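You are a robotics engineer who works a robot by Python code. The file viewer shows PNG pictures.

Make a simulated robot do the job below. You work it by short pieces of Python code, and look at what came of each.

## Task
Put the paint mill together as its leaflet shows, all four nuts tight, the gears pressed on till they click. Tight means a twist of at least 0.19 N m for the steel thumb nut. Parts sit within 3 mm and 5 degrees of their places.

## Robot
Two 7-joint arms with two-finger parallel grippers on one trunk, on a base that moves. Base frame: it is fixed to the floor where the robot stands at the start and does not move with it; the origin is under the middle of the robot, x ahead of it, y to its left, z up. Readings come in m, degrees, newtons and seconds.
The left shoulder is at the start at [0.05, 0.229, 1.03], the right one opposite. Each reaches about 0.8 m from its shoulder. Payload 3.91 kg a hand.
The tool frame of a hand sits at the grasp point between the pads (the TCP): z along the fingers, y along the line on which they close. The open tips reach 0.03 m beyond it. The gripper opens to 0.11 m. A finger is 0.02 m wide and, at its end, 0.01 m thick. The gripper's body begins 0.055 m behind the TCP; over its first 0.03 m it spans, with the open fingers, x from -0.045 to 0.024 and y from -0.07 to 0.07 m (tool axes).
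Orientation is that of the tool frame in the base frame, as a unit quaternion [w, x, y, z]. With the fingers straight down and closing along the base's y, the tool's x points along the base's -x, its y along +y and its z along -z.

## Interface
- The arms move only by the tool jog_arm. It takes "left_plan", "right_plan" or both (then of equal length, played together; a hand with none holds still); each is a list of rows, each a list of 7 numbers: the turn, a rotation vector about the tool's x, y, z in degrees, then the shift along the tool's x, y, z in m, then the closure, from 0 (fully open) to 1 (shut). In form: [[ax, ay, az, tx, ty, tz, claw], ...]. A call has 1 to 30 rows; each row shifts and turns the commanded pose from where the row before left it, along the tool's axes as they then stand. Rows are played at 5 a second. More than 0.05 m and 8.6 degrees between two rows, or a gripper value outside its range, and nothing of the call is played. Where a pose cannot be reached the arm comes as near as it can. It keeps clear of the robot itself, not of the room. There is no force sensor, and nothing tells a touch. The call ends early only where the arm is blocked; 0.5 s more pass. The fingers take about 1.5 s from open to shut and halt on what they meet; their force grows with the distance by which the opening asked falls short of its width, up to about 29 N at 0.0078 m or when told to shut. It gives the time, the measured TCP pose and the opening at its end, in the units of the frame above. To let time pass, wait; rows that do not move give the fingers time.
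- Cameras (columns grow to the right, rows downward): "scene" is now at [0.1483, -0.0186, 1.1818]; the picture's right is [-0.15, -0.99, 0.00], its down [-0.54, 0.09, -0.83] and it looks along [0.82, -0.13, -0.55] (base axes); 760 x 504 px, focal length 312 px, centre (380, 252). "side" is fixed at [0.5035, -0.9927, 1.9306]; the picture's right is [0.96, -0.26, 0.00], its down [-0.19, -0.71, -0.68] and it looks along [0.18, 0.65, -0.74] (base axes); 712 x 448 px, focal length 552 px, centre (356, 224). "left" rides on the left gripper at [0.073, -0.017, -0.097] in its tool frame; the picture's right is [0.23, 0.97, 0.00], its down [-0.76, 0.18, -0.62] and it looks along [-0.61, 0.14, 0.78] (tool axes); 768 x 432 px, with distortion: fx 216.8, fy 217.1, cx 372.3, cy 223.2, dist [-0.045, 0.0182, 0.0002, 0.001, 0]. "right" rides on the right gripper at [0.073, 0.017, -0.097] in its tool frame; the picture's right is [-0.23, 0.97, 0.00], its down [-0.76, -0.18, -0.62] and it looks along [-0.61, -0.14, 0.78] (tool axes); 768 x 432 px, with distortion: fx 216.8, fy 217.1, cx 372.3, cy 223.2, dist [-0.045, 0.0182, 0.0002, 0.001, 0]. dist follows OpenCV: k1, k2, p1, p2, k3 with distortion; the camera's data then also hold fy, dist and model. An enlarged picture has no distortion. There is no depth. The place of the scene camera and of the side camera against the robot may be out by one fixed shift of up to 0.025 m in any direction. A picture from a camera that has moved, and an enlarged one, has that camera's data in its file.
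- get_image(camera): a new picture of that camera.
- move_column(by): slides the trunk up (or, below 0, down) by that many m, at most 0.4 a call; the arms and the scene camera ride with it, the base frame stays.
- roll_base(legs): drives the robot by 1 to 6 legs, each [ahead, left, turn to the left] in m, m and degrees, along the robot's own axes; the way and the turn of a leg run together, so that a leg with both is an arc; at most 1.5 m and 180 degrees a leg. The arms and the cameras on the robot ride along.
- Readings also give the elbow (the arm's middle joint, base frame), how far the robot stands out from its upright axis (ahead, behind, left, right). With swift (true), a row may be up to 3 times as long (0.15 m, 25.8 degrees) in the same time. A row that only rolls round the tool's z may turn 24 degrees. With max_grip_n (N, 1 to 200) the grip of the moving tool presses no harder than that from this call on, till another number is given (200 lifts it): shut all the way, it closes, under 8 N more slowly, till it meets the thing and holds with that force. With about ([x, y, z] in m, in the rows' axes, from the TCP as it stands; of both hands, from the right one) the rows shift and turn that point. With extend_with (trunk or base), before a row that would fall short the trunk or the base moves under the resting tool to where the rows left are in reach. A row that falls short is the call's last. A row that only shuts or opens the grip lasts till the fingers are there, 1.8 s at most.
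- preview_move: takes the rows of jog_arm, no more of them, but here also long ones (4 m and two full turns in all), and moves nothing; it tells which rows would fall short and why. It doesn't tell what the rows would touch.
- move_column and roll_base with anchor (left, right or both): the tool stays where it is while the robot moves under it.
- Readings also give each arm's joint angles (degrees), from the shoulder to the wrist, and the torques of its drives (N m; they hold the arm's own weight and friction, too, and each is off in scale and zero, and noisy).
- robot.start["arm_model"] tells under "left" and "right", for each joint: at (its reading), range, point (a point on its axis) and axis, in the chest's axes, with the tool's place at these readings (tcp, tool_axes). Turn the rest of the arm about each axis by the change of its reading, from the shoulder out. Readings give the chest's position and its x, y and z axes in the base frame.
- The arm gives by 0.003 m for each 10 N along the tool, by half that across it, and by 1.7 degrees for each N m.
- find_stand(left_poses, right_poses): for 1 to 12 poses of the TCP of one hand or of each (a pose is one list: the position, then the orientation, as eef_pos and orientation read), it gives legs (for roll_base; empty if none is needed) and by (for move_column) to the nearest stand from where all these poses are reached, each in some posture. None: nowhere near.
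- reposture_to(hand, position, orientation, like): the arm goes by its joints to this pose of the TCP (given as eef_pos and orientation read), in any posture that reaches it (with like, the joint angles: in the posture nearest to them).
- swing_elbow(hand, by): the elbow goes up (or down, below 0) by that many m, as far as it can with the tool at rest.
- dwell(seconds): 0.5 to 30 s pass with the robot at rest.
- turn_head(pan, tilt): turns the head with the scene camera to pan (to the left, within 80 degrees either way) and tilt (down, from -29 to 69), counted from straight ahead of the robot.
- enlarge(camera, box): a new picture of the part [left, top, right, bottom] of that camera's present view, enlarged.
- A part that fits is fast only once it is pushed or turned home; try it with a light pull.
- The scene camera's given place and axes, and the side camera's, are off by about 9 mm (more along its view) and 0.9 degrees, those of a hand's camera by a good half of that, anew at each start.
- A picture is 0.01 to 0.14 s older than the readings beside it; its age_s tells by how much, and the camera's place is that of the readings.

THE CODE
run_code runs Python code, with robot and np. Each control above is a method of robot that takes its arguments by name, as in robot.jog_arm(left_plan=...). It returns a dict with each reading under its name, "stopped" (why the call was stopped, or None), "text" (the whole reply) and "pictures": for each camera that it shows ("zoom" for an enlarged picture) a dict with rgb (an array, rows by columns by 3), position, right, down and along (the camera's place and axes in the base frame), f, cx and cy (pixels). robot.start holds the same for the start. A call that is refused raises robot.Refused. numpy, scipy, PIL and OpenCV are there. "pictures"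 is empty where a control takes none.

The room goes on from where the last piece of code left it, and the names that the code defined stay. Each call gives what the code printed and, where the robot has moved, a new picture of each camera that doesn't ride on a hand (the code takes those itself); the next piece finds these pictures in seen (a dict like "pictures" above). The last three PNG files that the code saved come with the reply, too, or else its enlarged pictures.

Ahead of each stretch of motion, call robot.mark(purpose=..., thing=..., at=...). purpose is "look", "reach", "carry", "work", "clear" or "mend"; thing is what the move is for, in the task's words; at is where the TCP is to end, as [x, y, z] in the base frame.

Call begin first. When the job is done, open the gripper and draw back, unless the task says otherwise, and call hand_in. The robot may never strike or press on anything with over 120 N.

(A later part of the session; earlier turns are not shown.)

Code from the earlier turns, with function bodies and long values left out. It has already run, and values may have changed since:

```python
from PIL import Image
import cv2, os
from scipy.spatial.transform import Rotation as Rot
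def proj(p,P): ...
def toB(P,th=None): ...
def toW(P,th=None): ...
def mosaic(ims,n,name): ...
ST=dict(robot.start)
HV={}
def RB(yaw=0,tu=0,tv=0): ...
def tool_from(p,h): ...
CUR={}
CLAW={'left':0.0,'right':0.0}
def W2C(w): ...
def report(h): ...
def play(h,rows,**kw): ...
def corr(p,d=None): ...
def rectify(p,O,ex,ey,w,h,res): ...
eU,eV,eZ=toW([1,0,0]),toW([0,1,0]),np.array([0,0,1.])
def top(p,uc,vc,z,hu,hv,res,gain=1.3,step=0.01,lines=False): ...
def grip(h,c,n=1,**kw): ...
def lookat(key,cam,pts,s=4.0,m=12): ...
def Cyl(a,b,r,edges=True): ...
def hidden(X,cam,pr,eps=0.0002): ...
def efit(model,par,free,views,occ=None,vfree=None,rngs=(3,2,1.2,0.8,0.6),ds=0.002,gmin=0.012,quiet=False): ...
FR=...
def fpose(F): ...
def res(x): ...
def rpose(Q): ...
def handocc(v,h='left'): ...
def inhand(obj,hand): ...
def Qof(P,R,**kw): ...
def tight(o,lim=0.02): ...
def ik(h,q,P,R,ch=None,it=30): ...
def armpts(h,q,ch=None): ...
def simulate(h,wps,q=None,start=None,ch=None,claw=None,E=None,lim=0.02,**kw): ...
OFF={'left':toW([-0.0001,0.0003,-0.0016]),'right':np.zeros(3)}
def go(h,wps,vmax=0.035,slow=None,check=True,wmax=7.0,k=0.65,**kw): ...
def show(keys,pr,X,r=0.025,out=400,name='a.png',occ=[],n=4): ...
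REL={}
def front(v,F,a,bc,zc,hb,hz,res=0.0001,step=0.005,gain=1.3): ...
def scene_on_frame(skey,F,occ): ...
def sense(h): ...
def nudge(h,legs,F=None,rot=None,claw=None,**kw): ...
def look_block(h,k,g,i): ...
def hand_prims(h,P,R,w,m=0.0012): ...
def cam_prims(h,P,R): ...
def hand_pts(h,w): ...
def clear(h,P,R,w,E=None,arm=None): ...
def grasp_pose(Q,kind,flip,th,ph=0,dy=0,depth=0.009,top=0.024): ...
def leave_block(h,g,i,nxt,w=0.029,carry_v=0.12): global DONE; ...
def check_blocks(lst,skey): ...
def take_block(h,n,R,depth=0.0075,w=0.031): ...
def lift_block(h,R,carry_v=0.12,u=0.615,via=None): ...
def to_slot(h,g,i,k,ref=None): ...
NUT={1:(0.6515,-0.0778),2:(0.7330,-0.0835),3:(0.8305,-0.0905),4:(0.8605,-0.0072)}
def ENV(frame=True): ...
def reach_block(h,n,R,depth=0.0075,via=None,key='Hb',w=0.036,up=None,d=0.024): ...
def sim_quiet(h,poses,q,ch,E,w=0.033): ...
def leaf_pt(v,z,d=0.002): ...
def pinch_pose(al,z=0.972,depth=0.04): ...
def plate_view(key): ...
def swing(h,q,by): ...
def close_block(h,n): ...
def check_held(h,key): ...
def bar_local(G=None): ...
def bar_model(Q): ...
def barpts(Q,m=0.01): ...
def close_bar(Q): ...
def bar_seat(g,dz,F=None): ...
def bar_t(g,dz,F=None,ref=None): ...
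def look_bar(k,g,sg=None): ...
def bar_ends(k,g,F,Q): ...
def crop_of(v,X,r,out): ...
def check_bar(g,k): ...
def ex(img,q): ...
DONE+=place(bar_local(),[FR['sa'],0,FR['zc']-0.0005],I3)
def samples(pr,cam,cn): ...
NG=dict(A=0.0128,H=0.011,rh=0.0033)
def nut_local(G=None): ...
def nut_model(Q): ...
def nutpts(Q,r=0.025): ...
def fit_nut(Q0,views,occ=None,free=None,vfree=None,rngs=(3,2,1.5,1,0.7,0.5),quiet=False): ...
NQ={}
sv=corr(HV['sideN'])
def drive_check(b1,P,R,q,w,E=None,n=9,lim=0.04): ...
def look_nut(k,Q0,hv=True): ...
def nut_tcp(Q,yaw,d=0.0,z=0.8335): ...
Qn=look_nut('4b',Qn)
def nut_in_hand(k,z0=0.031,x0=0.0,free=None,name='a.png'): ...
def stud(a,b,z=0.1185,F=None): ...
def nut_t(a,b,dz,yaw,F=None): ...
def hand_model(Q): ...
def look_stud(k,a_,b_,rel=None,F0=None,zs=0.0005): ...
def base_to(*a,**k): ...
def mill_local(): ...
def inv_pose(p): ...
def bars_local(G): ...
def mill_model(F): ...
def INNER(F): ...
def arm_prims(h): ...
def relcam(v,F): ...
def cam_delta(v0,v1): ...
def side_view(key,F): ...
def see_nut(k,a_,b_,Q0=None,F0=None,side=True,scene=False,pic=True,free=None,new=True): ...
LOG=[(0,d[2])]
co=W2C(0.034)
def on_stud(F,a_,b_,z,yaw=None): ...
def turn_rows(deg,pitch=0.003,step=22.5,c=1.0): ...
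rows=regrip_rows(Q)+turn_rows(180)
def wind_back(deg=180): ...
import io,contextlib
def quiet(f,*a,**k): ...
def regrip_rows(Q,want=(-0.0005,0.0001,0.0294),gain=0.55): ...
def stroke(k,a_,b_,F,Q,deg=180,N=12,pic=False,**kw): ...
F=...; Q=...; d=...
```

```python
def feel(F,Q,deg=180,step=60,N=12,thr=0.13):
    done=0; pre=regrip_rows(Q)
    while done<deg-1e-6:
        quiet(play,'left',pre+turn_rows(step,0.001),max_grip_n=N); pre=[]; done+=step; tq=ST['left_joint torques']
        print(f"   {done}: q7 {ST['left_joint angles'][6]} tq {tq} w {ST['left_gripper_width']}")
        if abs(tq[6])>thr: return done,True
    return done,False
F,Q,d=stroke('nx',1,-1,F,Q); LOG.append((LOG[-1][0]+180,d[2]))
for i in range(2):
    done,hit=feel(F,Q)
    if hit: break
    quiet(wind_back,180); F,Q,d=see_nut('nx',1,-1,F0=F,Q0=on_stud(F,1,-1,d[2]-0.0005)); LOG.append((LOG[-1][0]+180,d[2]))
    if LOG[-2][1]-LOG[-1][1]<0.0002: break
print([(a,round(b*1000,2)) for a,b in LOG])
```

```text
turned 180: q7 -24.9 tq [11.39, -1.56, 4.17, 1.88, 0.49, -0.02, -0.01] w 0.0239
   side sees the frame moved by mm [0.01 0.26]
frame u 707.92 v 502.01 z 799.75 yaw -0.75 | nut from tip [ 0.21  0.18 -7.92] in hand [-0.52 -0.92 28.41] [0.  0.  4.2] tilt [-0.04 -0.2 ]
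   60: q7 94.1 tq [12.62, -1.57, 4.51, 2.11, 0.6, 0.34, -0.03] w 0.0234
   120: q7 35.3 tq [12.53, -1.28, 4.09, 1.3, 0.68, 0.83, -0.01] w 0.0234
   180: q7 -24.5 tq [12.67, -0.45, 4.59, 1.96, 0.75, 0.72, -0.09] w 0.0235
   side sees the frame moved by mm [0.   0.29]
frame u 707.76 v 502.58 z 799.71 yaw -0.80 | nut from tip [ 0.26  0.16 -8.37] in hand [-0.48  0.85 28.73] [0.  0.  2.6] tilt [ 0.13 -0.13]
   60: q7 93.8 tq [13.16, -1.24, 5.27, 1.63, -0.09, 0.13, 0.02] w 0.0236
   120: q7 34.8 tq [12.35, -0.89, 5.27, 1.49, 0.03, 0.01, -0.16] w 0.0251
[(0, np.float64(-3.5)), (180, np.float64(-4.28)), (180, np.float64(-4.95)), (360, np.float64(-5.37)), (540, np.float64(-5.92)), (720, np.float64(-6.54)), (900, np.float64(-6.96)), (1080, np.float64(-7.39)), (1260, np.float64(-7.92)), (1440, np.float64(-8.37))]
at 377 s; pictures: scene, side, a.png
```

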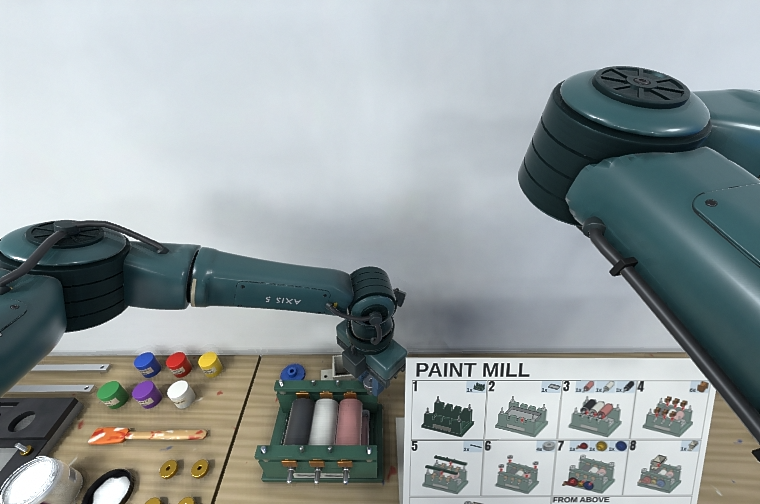

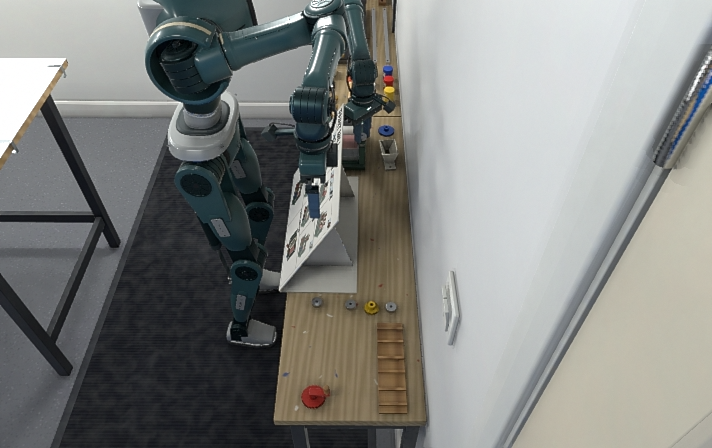

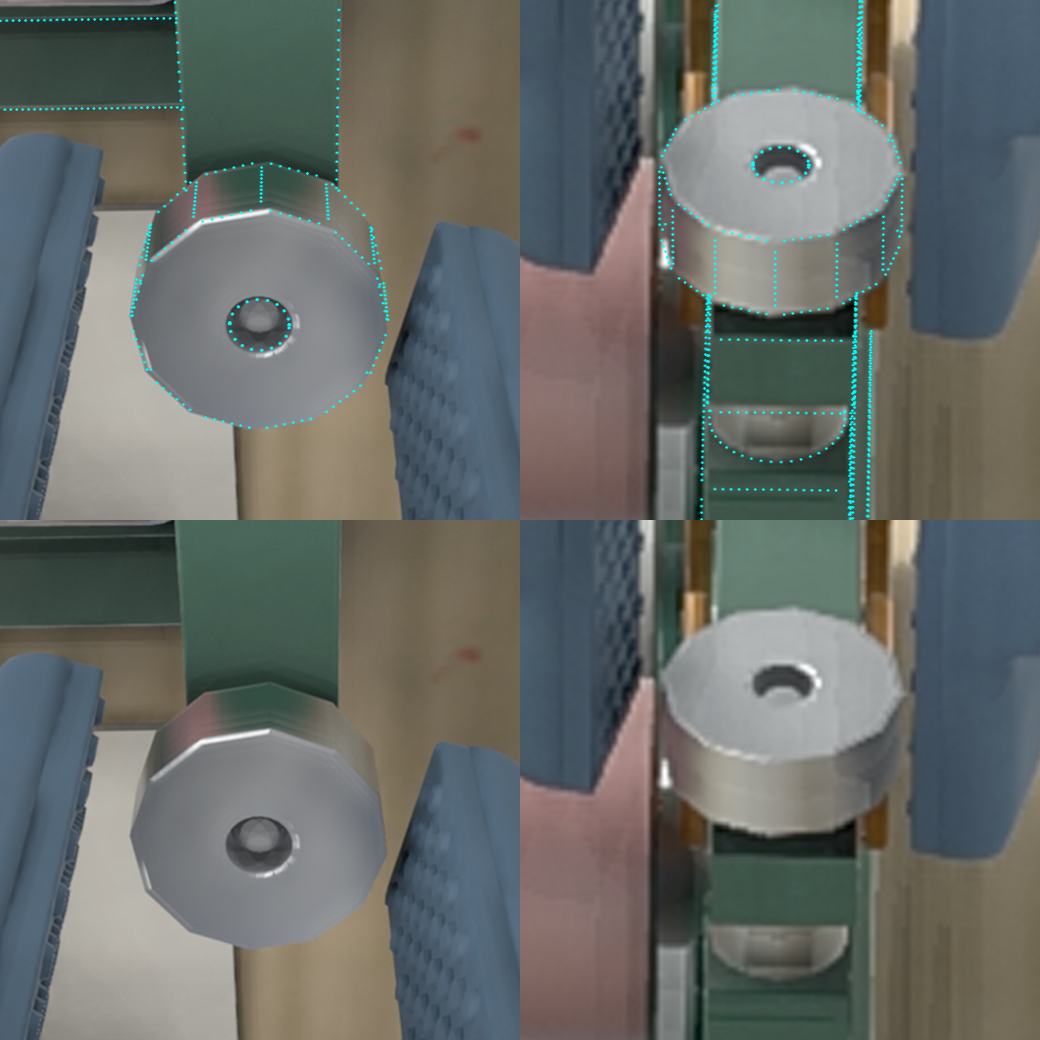

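```python
def nut_angle(k,F,a_,b_,z=-0.0087):
    """the nut's flats against the fingers and against the frame, from the hand camera"""
    Q0=on_stud(F,a_,b_,z); lookat('Hz'+k,'left',nutpts(Q0,0.03),6,m=4); vz=corr(HV['Hz'+k])
    Q,V=fit_nut(Q0,[vz],[handocc(vz)],free=dict(u=.002,v=.002,z=.001,yaw=.1),rngs=(2,1.5,1,0.7,0.5,0.5),quiet=True)
    hy=Qof(CUR['left'][0],CUR['left'][1]@np.diag([-1.,1,-1]))['yaw']; m=lambda x:(np.degrees(x)+15)%30-15
    print(f"   nut flats vs bench {m(Q['yaw']):.1f} vs hand {m(Q['yaw']-hy):.1f}"); show(V,nut_model(Q),rpose(Q)[0]+[0,0,0.005],r=0.024,out=500,name='t.png',occ=handocc(vz)); im=Image.open('t.png').copy(); os.remove('t.png'); return im
ims=[nut_angle('t0',F,1,-1)]
quiet(play,'left',[[0,0,0,0,0,0,1.0]]*2,max_grip_n=200); print(ST['left_joint torques'],ST['left_gripper_width'],ST['left_joint angles'][6])
ims.append(nut_angle('t1',F,1,-1))
quiet(play,'left',[[0,0,5,0,0,0,1.0]]*2); print(ST['left_joint torques'],ST['left_gripper_width'],ST['left_joint angles'][6])
ims.append(nut_angle('t2',F,1,-1)); mosaic(ims,3,'a.png')
```

```text
nut flats vs bench 7.8 vs hand -7.1
[12.45, -0.85, 5.14, 0.81, 0.12, 0.08, -0.12] 0.0243 34.8
   nut flats vs bench 13.3 vs hand -1.7
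[11.89, -1.1, 4.29, 0.86, -0.11, -0.02, -0.23] 0.0249 25.0
   nut flats vs bench 1.1 vs hand -4.1
at 379 s; pictures: scene, side, a.png
```

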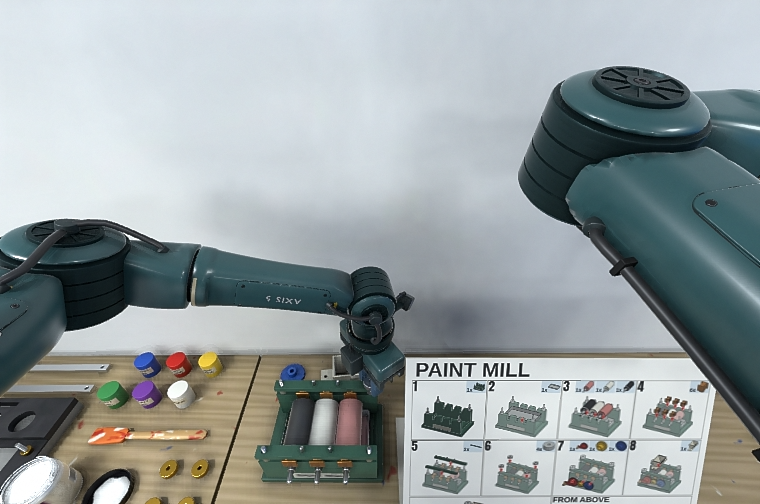

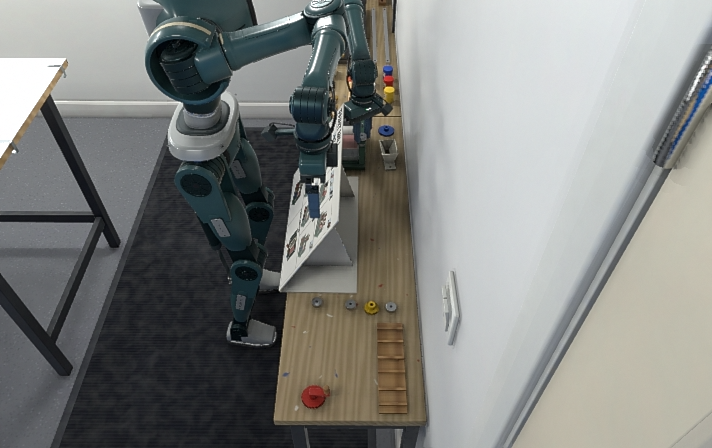

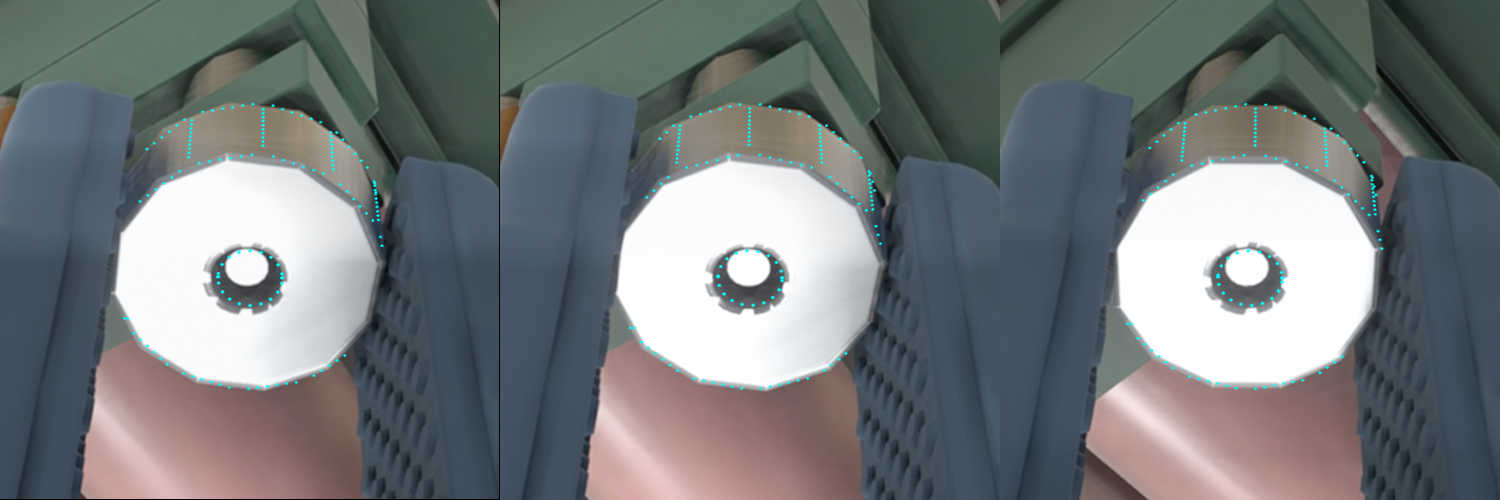

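```python
from scipy.ndimage import map_coordinates,gaussian_filter
def flats(v,Q,occ=[]):
    """angle of the nut's flats (bench, degrees) from its top rim; also the centre"""
    P,R=rpose(dict(Q,yaw=0,rx=0,ry=0)); C=P+[0,0,NG['H']]; g=gaussian_filter(v['rgb'].astype(float),(0.8,0.8,0)); ph=np.radians(np.arange(0,360,1.5)); rr=np.arange(0.0108,0.0142,0.00003)
    D=np.cos(ph)[:,None]*R[:,0]+np.sin(ph)[:,None]*R[:,1]; ok=~hidden(C+0.0135*D,v['position'],occ) if occ else np.ones(len(ph),bool)
    X=C+rr[None,:,None]*D[:,None,:]; uv=proj(v,X.reshape(-1,3)); I=np.stack([map_coordinates(g[...,c],[uv[:,1],uv[:,0]],order=1,mode='nearest') for c in range(3)],-1).reshape(len(ph),len(rr),3)
    Gr=np.linalg.norm(gaussian_filter(np.gradient(I,axis=1),(0,2,0)),axis=2); Gr=np.sqrt(Gr/(Gr.max(1,keepdims=True)+0.15)); best=[]
    for p0 in np.arange(-15,15,0.5):
        shape=1/np.cos((ph-np.radians(p0)+np.pi/12)%(np.pi/6)-np.pi/12); tot=0
        for s in range(8):   # each arc may sit at its own radius
            m=ok&((np.arange(len(ph))*8//len(ph))==s)
            if m.sum()<14: continue
            A=np.arange(0.0113,0.0134,0.00004)[:,None,None]; sl=np.array([-0.0004,-0.0002,0,0.0002,0.0004])[None,:,None]*(ph[m]-ph[m].mean())[None,None,:]
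            idx=np.clip(np.round(((A+sl)*shape[m]-rr[0])/0.00003).astype(int),0,len(rr)-1); tot+=Gr[np.where(m)[0][None,None,:],idx].sum(2).max()
        best.append(tot)
    best=np.array(best); k=np.exp(1j*np.radians(np.arange(-15,15,0.5))*12); return np.degrees(np.angle((k*(best-best.mean())).sum()))/12
for k in('t0','t1','t2','n7','n8'):
    vz=corr(HV['Hz'+k]); P,R=tool_from(vz['raw'],'left'); Q0=Qof(P+R@np.array([-0.0005,0,0.0287]),R@np.diag([-1.,1,-1]))
    Qk,_=efit(nut_model,Q0,dict(u=.002,v=.002,z=.001),[vz],[handocc(vz)],rngs=(2,1.5,1,0.7,0.5),ds=0.001,quiet=True)
    f=flats(vz,Qk,hand_prims('left',P,R,vz['st']['left_gripper_width']+0.003,0.0003)); print(k,'bench',round(f,1),'vs hand',round((f-np.degrees(Q0['yaw'])+15)%30-15,1))
```

```text
t0 bench -9.0 vs hand 6.0
t1 bench -9.4 vs hand 5.6
t2 bench -11.8 vs hand 13.0
n7 bench 7.5 vs hand -7.6
n8 bench 7.4 vs hand -7.7
at 379 s; pictures: none, as the robot has not moved
```

```python
def nut_state(k='t'):
    P,R=CUR['left']; Q0=Qof(P+R@np.array([-0.0005,0,0.0290]),R@np.diag([-1.,1,-1])); lookat('Hz'+k,'left',nutpts(Q0,0.03),6,m=4); vz=corr(HV['Hz'+k]); P,R=tool_from(vz['raw'],'left')
    Qk,_=efit(nut_model,Q0,dict(u=.002,v=.002,z=.001),[vz],[handocc(vz)],rngs=(2,1.5,1,0.7,0.5),ds=0.001,quiet=True)
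    f=flats(vz,Qk,hand_prims('left',P,R,vz['st']['left_gripper_width']+0.003,0.0003)); return f,(f-np.degrees(Q0['yaw'])+15)%30-15
def tighten(n,step=6,stop=0.36):
    for i in range(n):
        quiet(play,'left',[[0,0,step,0,0,0,1.0]]); f,l=nut_state(); tq=ST['left_joint torques']
        print(f"q7 {ST['left_joint angles'][6]} tq7 {tq[6]} w {ST['left_gripper_width']} nut bench {f:.1f} lag {l:.1f}  tq {tq[:6]}")
        if tq[6]<-stop: break
tighten(5)
F,Q,d=see_nut('nx',1,-1,F0=F,Q0=on_stud(F,1,-1,-0.0087),scene=True)
```

```text
q7 19.1 tq7 -0.13 w 0.0248 nut bench -11.6 lag -10.6  tq [12.41, -0.98, 5.44, 1.43, 0.51, -0.17]
q7 13.2 tq7 -0.06 w 0.0248 nut bench -11.9 lag -5.0  tq [13.28, -1.68, 5.16, 1.07, 0.15, -0.01]
q7 7.0 tq7 0.01 w 0.0237 nut bench -12.1 lag 1.0  tq [13.13, -1.18, 5.52, 1.13, 0.2, -0.03]
q7 1.5 tq7 -0.19 w 0.0233 nut bench -12.0 lag 6.6  tq [13.15, -1.73, 5.13, 1.18, 0.0, -0.02]
q7 -4.2 tq7 -0.37 w 0.0233 nut bench 14.6 lag 8.9  tq [13.22, -1.26, 4.89, 1.43, -0.12, 0.02]
   side sees the frame moved by mm [-0.04  0.23]
frame u 708.73 v 503.31 z 800.52 yaw -0.85 | nut from tip [ 0.36 -0.54 -7.89] in hand [ 0.46 -0.43 27.34] [-0.   0.   0.1] tilt [ 0.06 -0.04]
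at 381 s; pictures: scene, side, a.png
```

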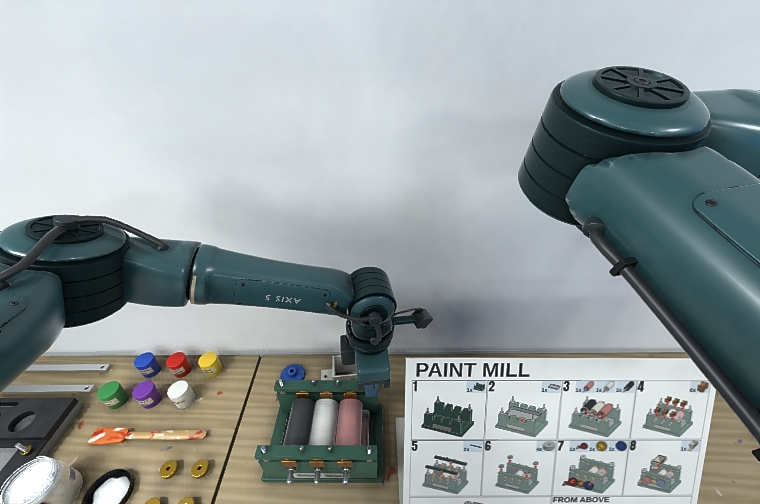

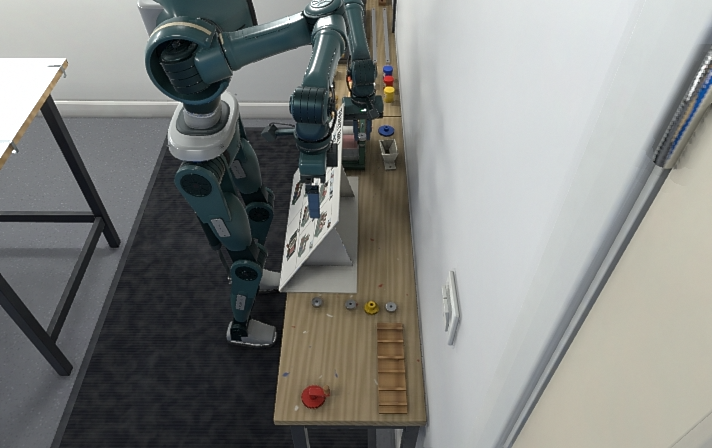

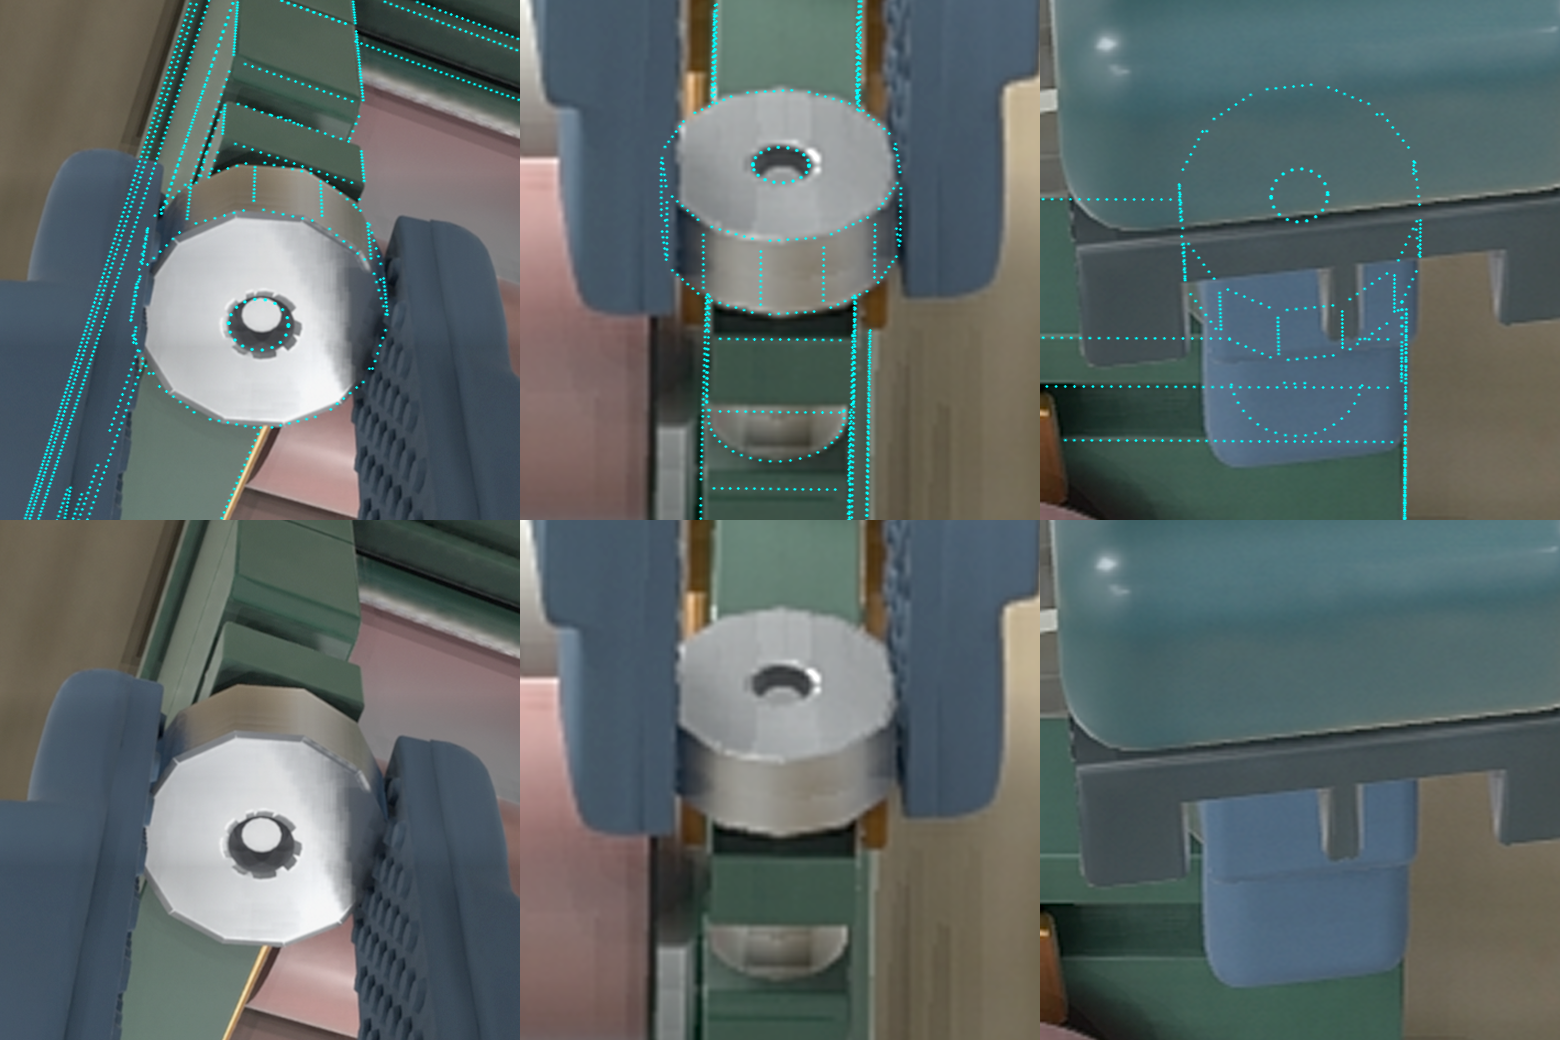

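```python
tighten(1,2.5,1.0)
```

```text
q7 -6.6 tq7 -0.4 w 0.0233 nut bench 13.0 lag 9.7  tq [12.96, -1.74, 5.41, 1.15, -0.05, -0.06]
at 382 s; pictures: scene, side, 1489_zoom.png, 1490_zoom.png
```

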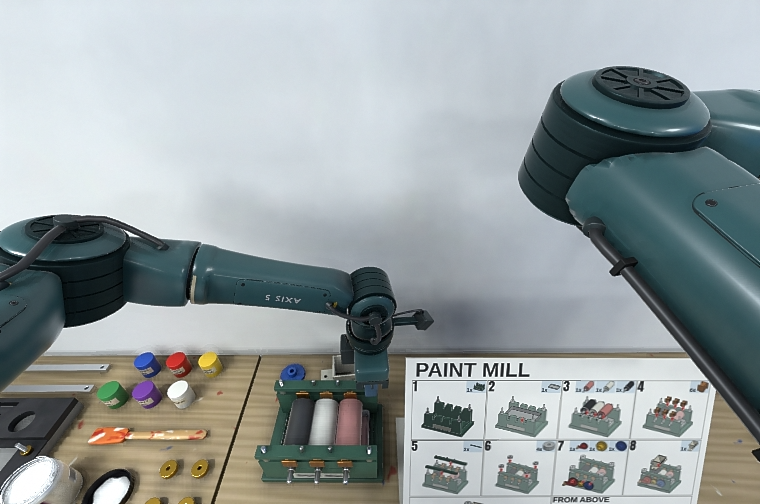

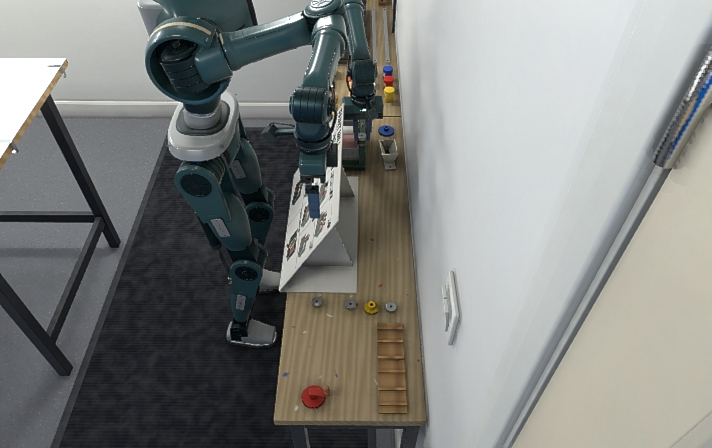

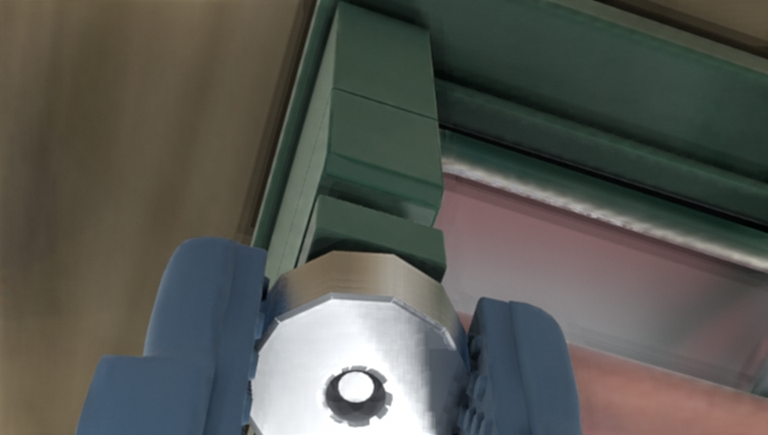

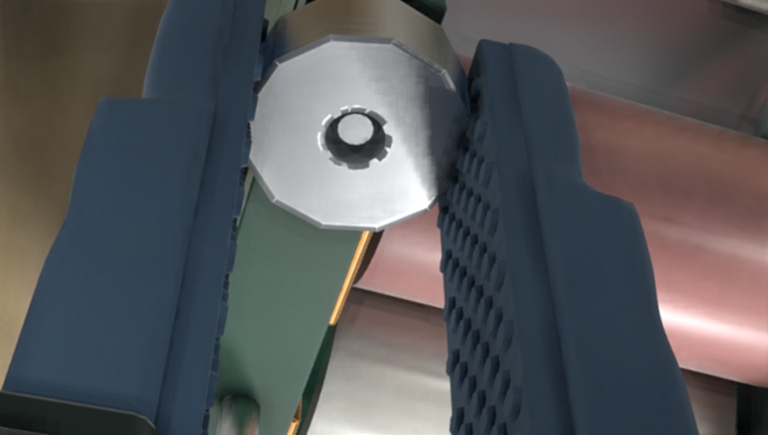

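```python
EXTRA=[Cyl([FR['sa'],-FR['sb'],0.1057],[FR['sa'],-FR['sb'],0.12],0.013,False)]
DONE+=[dict(q,e=False) for q in EXTRA]
v=corr(HV['Hrow'])
for k in(1,2,3):
    Q0=dict(u=NQ[k]['u'],v=NQ[k]['v'],z=0.8033,yaw=0)
    Qk,V=efit(nut_model,Q0,dict(u=.003,v=.003,z=.0007),[v],[handocc(v)],rngs=(3,2,1.5,1,0.7,0.5),ds=0.001,quiet=True)
    Qs,_=efit(nut_model,Q0,dict(u=.003,v=.003),[sv],rngs=(3,2,1.5,1,0.7,0.5),ds=0.001,quiet=True)
    f=flats(v,Qk); print(k,{a:round(b,4) for a,b in Qk.items()},'flats',round(f,1),'side',round(flats(sv,Qs),1)); Qk['yaw']=np.radians(f); NQ[k]=Qk; NUT[k]=(Qk['u'],Qk['v'])
Qs,_=efit(nut_model,dict(u=.862,v=-.0077,z=.8033,yaw=0),dict(u=.003,v=.003),[sv],rngs=(3,2,1.5,1,0.7,0.5),ds=0.001,quiet=True); print('nut4 side',flats(sv,Qs))
vz=corr(HV['Hn4b']); print('nut4 hand',flats(vz,dict(Qn)))
```

```text
1 {'u': 0.6502, 'v': -0.077, 'z': 0.8034, 'yaw': 0} flats 5.0 side 5.8
2 {'u': 0.7319, 'v': -0.0831, 'z': 0.8031, 'yaw': 0} flats 1.4 side 1.5
3 {'u': 0.8298, 'v': -0.0895, 'z': 0.8032, 'yaw': 0} flats -9.2 side -8.5
nut4 side 9.51168139949675
nut4 hand 9.708636436170954
at 382 s; pictures: none, as the robot has not moved
```

```python
def hole_view(v,Q,r=0.0065):
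    P=rpose(Q)[0]; b=toB(P); w=int(2*r/0.00004); im=rectify(v,toW([b[0]+r,b[1]+r,b[2]+NG['H']]),-eV,-eU,w,w,0.00004); return im
def notch(v,Q):
    P,R=rpose(dict(Q,yaw=0,rx=0,ry=0)); C=P+[0,0,NG['H']]; ph=np.radians(np.arange(0,360,2.)); out=[]
    D=np.cos(ph)[:,None]*R[:,0]+np.sin(ph)[:,None]*R[:,1]; g=v['rgb'].astype(float).mean(2)
    rr=np.arange(0.0028,0.0046,0.00005); X=C+rr[None,:,None]*D[:,None,:]; uv=proj(v,X.reshape(-1,3)); I=map_coordinates(g,[uv[:,1],uv[:,0]],order=1).reshape(len(ph),len(rr))
    top_=np.median(I[:,-5:],1,keepdims=True); A=np.abs(I-top_)[:,(rr>0.0035)&(rr<0.0042)].mean(1); c=((A-A.mean())*np.exp(1j*8*ph)).sum()
    return round(float(np.degrees(np.angle(c))/8),1),round(float(abs(c)/np.abs(A-A.mean()).sum()),2)
ims=[]
def fit_top(v,Q0): return efit(nut_model,Q0,dict(u=.003,v=.003,z=.001),[v],[handocc(v)],rngs=(2,1.5,1,0.7,0.5),ds=0.001,quiet=True)[0]
for k in('Hn4b','Hn4c','Hzt0','Hzt'):
    vz=corr(HV[k]); P,R=tool_from(vz['raw'],'left'); Q0=Qof(P+R@np.array([-0.001,0,0.029]),R@np.diag([-1.,1,-1])) if k!='Hn4b' else dict(Qn)
    hy=np.degrees(Qof(P,R@np.diag([-1.,1,-1]))['yaw']); Qk=fit_top(vz,Q0); print(k,'hand',round(hy,1),'notch',notch(vz,Qk)); ims.append(Image.fromarray(hole_view(vz,Qk)))
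for k in(1,2,3): print(k,notch(v,NQ[k])); ims.append(Image.fromarray(hole_view(v,NQ[k])))
mosaic(ims,4,'a.png')
```

```text
Hn4b hand 98.0 notch (-12.2, 0.29)
Hn4c hand 98.0 notch (-19.5, 0.24)
Hzt0 hand 135.0 notch (-15.4, 0.15)
Hzt hand 93.3 notch (21.1, 0.22)
1 (-14.0, 0.29)
2 (-17.4, 0.44)
3 (1.0, 0.39)
at 382 s; pictures: a.png
```

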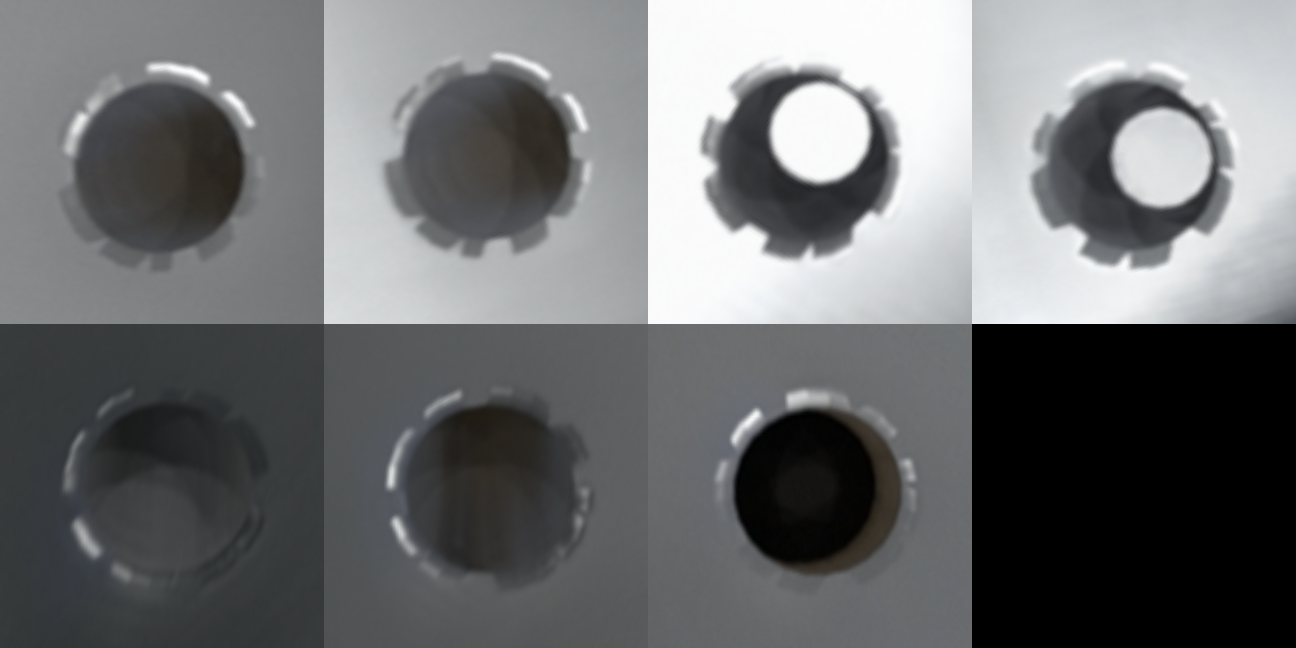

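```python
FACE={1:12.5,2:9.0,3:28.5}
P0,R0=CUR['left']
w1=[(P0+toW([0.001,0.001,0.018]),R0,None,0.012),(toW([0.785,0.44,0.995]),RB(88),W2C(0.038))]
q=simulate('left',w1,claw=W2C(0.034),lim=0.03)
P2,ch=drive_check((0.372,-0.085),w1[-1][0],w1[-1][1],q,0.038,n=15)
Pg,Rg=nut_tcp(NQ[3],28.5)
q=simulate('left',[(Pg+[0,0,0.07],RB(40),None),(Pg+[0,0,0.03],Rg,None),(Pg,Rg,None,0.01)],q=q,start=(P2,w1[-1][1]),ch=ch,claw=W2C(0.038),lim=0.03)
```

```text
sim rows 4 q [  88.   15. -105.   90.  -92.   74.  -17.] elb [0.692 0.714 1.266] ikerr 0.0 limit margin 35 {'fing-frame': 3, 'body-leaflet': 20}
drive ends [ 0.8261 -0.0657  0.995 ] {'body-wall': 18, 'body-leaflet': 22, 'wrist-wall': 31, 'fing-wall': 38}
sim rows 13 q [  71.    4. -114.   66.  -99.   60.  -82.] elb [0.72  0.146 1.174] ikerr 0.0 limit margin 27 {'fing-table': 5, 'fing-nuts': 6, 'body-wall': 12, 'wrist-wall': 28}
at 382 s; pictures: none, as the robot has not moved
```

```python
robot.mark(purpose='clear',thing='steel thumb nut',at=[float(x) for x in w1[-1][0]])
quiet(grip,'left',W2C(0.035)); OFF['left']=np.zeros(3); P0,R0=CUR['left']
w1=[(P0+toW([0.001,0.001,0.018]),R0,None,0.012),(toW([0.785,0.44,0.995]),RB(88),None)]
go('left',w1)
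robot.mark(purpose='reach',thing='steel thumb nut',at=[float(x) for x in Pg])
base_to(0.372,-0.085); sense('left'); report('left')
go('left',[(Pg+[0,0,0.07],RB(42),None),(Pg+[0,0,0.028],Rg,None,0.02)],wmax=8.2)
def look_nut(k,Q0):
    lookat('Hn'+k,'left',nutpts(Q0,0.03),6,m=4); v=corr(HV['Hn'+k])
    Q,V=efit(nut_model,Q0,dict(u=.004,v=.004,z=.001),[v],[handocc(v)],rngs=(4,2.5,1.5,1,0.7,0.5),ds=0.001); f=flats(v,Q,handocc(v)); Q['yaw']=np.radians(f)
    Q,V=efit(nut_model,Q,dict(u=.004,v=.004,z=.001),[v],[handocc(v)],rngs=(1,0.7,0.5),ds=0.001)
    print('flats',round(f,1),'notch',notch(v,Q),'in hand',(inhand(rpose(Q),CUR['left'])[0]*1000).round(2))
    show(V,nut_model(Q),rpose(Q)[0]+[0,0,0.005],r=0.03,out=648,name='t.png',occ=handocc(v))
    mosaic([Image.fromarray(robot.get_image(camera='left')['pictures']['left']['rgb']).resize((1152,648),Image.LANCZOS).crop((252,0,900,648)),Image.open('t.png').copy()],2,'a.png'); os.remove('t.png'); return Q
Qn=look_nut('3',NQ[3])
```

```text
left B [0.7838 0.4389 0.9958] yaw 88.09 tu 0.06 tv 0.17 w 0.0352 q [87.5, 15.4, -104.6, 90.0, -92.6, 74.6, -16.3] elb [0.693 0.716 1.263] t 383.5
   tq [13.65, -0.73, 5.27, -0.07, 0.01, 0.05, 0.05]
   rows 4 err mm [-1.2  -1.06  0.77] deg [-0.11 -0.15  0.09]
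base [ 0.3761 -0.0813] -15.4 t 388.6
left B [ 0.8247 -0.0614  0.9948] yaw 88.49 tu 0.08 tv 0.24 w 0.0352 q [87.5, 15.4, -104.7, 89.9, -92.7, 74.6, -16.2] elb [0.73  0.216 1.266] t 388.6
   tq [13.52, -0.33, 5.27, 0.58, 0.03, 0.01, 0.06]
left B [ 0.8291 -0.0898  0.8618] yaw 28.27 tu 0.04 tv -0.11 w 0.0352 q [73.8, 4.6, -111.9, 70.3, -98.5, 63.2, -80.8] elb [0.723 0.155 1.191] t 390.9
   tq [12.83, -1.86, 4.67, 0.68, -0.01, 0.0, 0.09]
   rows 9 err mm [-0.31 -0.11  0.33] deg [-0.01  0.11 -0.23]
u 829.38±0.25  v -90.44±0.21  z 803.24±0.66 | n [204] med mm 0.055
u 829.37±0.25  v -90.44±0.21  z 803.25±0.66 | n [202] med mm 0.063
flats -9.0 notch (2.6, 0.26) in hand [-0.05 -0.73 58.58]
at 391 s; pictures: scene, side, a.png
```

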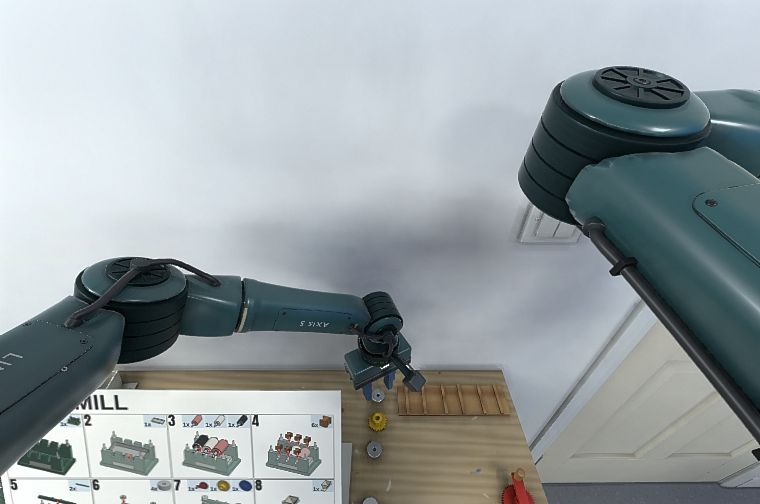

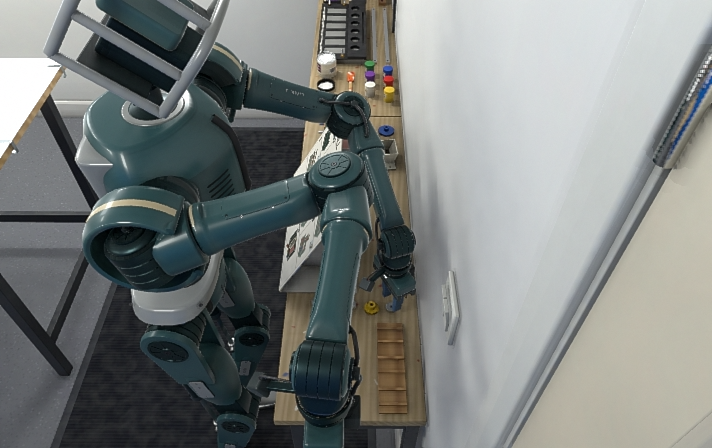

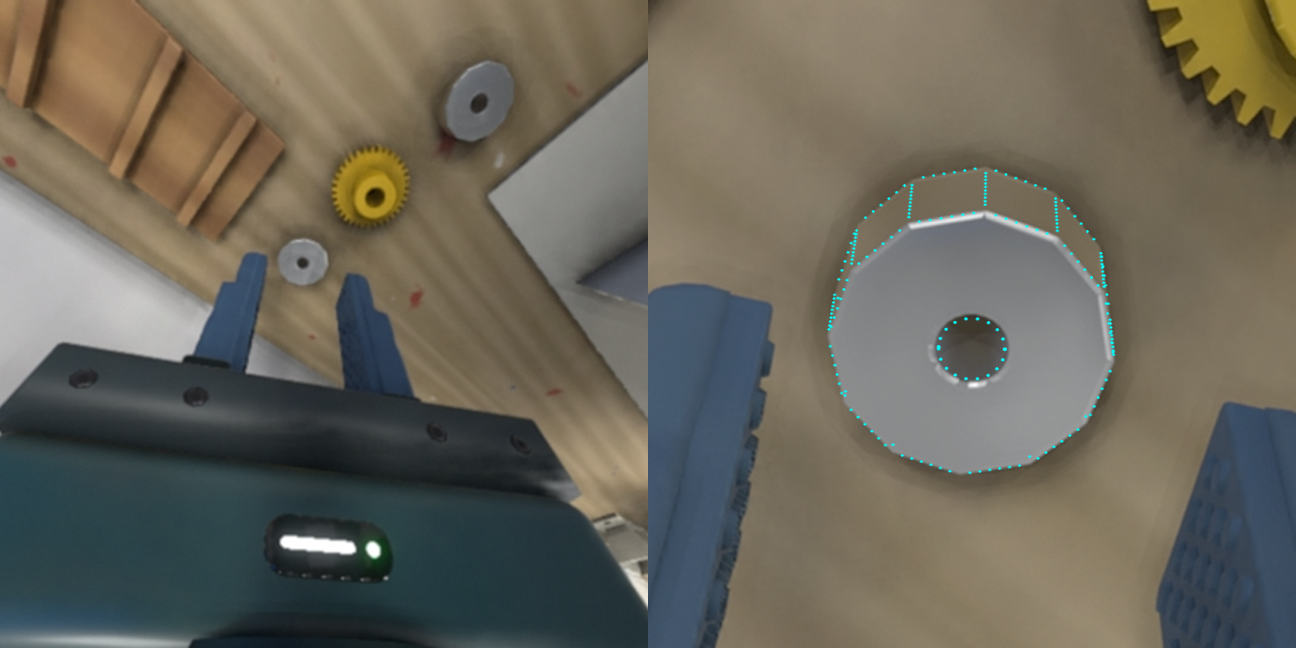

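```python
pv=corr(CUR['left_pic'])
lookat('Hyg','left',[toW([0.784+a_,-0.0886+b_,z_]) for a_ in(-.025,.025) for b_ in(-.025,.025) for z_ in(.8,.825)],6,m=4)
lookat('Hst','left',[toW([u_,v_,0.803]) for u_ in(.79,.87) for v_ in(-.15,-.11)],4,m=4)
top('Hst',0.83,-0.115,0.803,0.05,0.04,0.00015,lines=True).save('b.png')
```

```text
at 391 s; pictures: b.png
```

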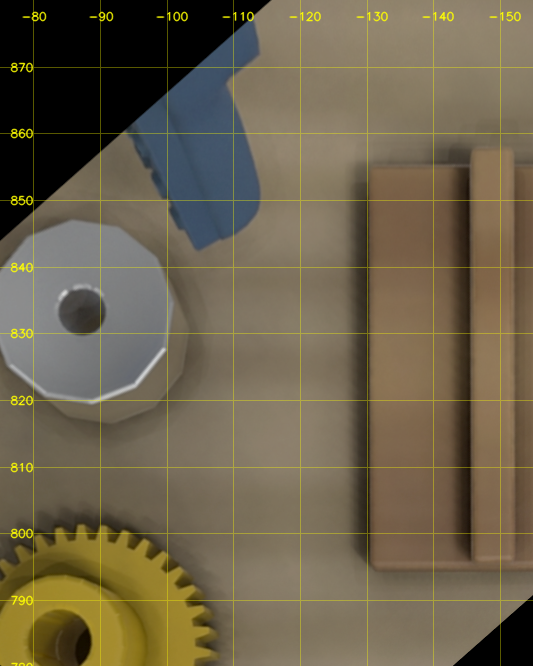

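```python
Pg,Rg=nut_tcp(Qn,28.5,z=Qn['z']+0.0298)
go('left',[(Pg,Rg,None)],slow=0.009)
grip('left',1.0,max_grip_n=14)
def nut_in_hand(k,z0=0.030,x0=-0.0005,name='a.png'):
    hp=CUR['left']; P=hp[0]+hp[1]@np.array([x0,0,z0]); Q0=Qof(P,hp[1]@np.diag([-1.,1,-1])); y0=Q0['yaw']
    lookat('Hn'+k,'left',nutpts(Q0,0.028),6,m=4); v=corr(HV['Hn'+k]); oc=hand_prims('left',*hp,0.0255,0.0003)
    Q,V=efit(nut_model,Q0,dict(u=.003,v=.003,z=.001),[v],[oc],rngs=(2.5,1.5,1,0.7,0.5),ds=0.001,quiet=True)
    f=flats(v,Q,oc); lag=(f-np.degrees(y0)+15)%30-15; Q['yaw']=y0+np.radians(lag)
    Q,V=efit(nut_model,Q,dict(u=.003,v=.003,z=.0008,rx=.01,ry=.01),[v],[oc],rngs=(1,0.7,0.5),ds=0.001,quiet=True)
    r=inhand(rpose(Q),hp); print('nut in hand mm',(r[0]*1000).round(2),'lag',round(lag,1),'deg',np.degrees(Rot.from_matrix(r[1]@np.diag([-1.,1,-1])).as_rotvec()).round(1))
    show(V,nut_model(Q),rpose(Q)[0]+[0,0,0.005],r=0.03,out=600,name=name,occ=oc); return r
rel=nut_in_hand('3c'); REL['left']=rel; NUT.pop(3)
Pl=toW([0.82,-0.075,1.0]); Rl=RB(90)
wl=[(CUR['left'][0]+toW([0,0,0.03]),RB(30),None,0.02),(Pl,Rl,None)]
q=simulate('left',wl,lim=0.03,wmax=8.2)
P2,ch=drive_check((0.335,0.46),Pl,Rl,q,0.024,n=15)
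a=nut_t(1,1,0.006,258); print(toB(a[0]))
q2=simulate('left',[(a[0]+[0,0,0.01],RB(200),None),(a[0],a[1],None,0.008)],q=q,start=(P2,Rl),ch=ch,lim=0.03,wmax=8.2)
for yaw in np.arange(258,-60,-35):
    P,R=nut_t(1,1,-0.012,yaw); q2=ik('left',q2,P,R,ch)[0]; print(yaw,q2.round(0),tight(clear('left',P,R,0.034,{k:v for k,v in ENV().items() if k!='frame'},armpts('left',q2,ch)),0.04))
```

```text
left B [ 0.8288 -0.0916  0.8349] yaw 28.84 tu -0.08 tv -0.11 w 0.0352 q [70.5, 2.6, -112.7, 65.2, -99.4, 61.2, -82.0] elb [0.717 0.144 1.176] t 392.7
   tq [13.18, -1.87, 4.86, 1.24, 0.06, 0.08, 0.06]
   rows 5 err mm [-0.18 -0.99  1.84] deg [0.11 0.09 0.34]
left B [ 0.8287 -0.0923  0.836 ] yaw 28.80 tu -0.02 tv -0.10 w 0.0234 q [70.6, 2.6, -112.7, 65.4, -99.4, 61.2, -82.0] elb [0.717 0.144 1.176] t 393.9
   tq [12.72, -1.96, 4.47, 0.66, 0.09, 0.11, 0.03]
nut in hand mm [-0.82 -0.4  30.88] lag -7.3 deg [ 0.1 -0.   7.3]
sim rows 10 q [  87.   14. -103.   89.  -93.   76.  -13.] elb [0.733 0.203 1.263] ikerr 0.0 limit margin 26 {'body-wall': 14, 'fing-table': 18, 'wrist-wall': 28}
drive ends [0.7789 0.4664 1.    ] {'body-leaflet': 19, 'body-wall': 25, 'wrist-wall': 37}
[0.7621 0.5817 0.9586]
sim rows 22 q [  79.   34. -101.  102. -103.   75.  149.] elb [0.649 0.849 1.229] ikerr 0.0 limit margin 23 {'fing-frame': 15}
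258 [  77.   33. -102.  101. -105.   74.  149.] {}
223 [  79.   33. -104.  101. -103.   72.  114.] {}
188 [  81.   32. -107.  101. -102.   70.   79.] {}
153 [  83.   32. -109.  101. -101.   69.   45.] {'cam-wall': 39}
118 [  84.   31. -111.  101. -100.   67.   10.] {}
83 [  86.   31. -113.  101.  -99.   66.  -24.] {}
48 [  87.   31. -115.  101.  -98.   65.  -59.] {}
13 [  88.   30. -116.  101.  -97.   63.  -94.] {}
-22 [  89.   30. -118.  101.  -96.   62. -129.] {}
-57 [  90.   29. -119.  101.  -96.   61. -164.] {}
at 394 s; pictures: scene, side, a.png
```

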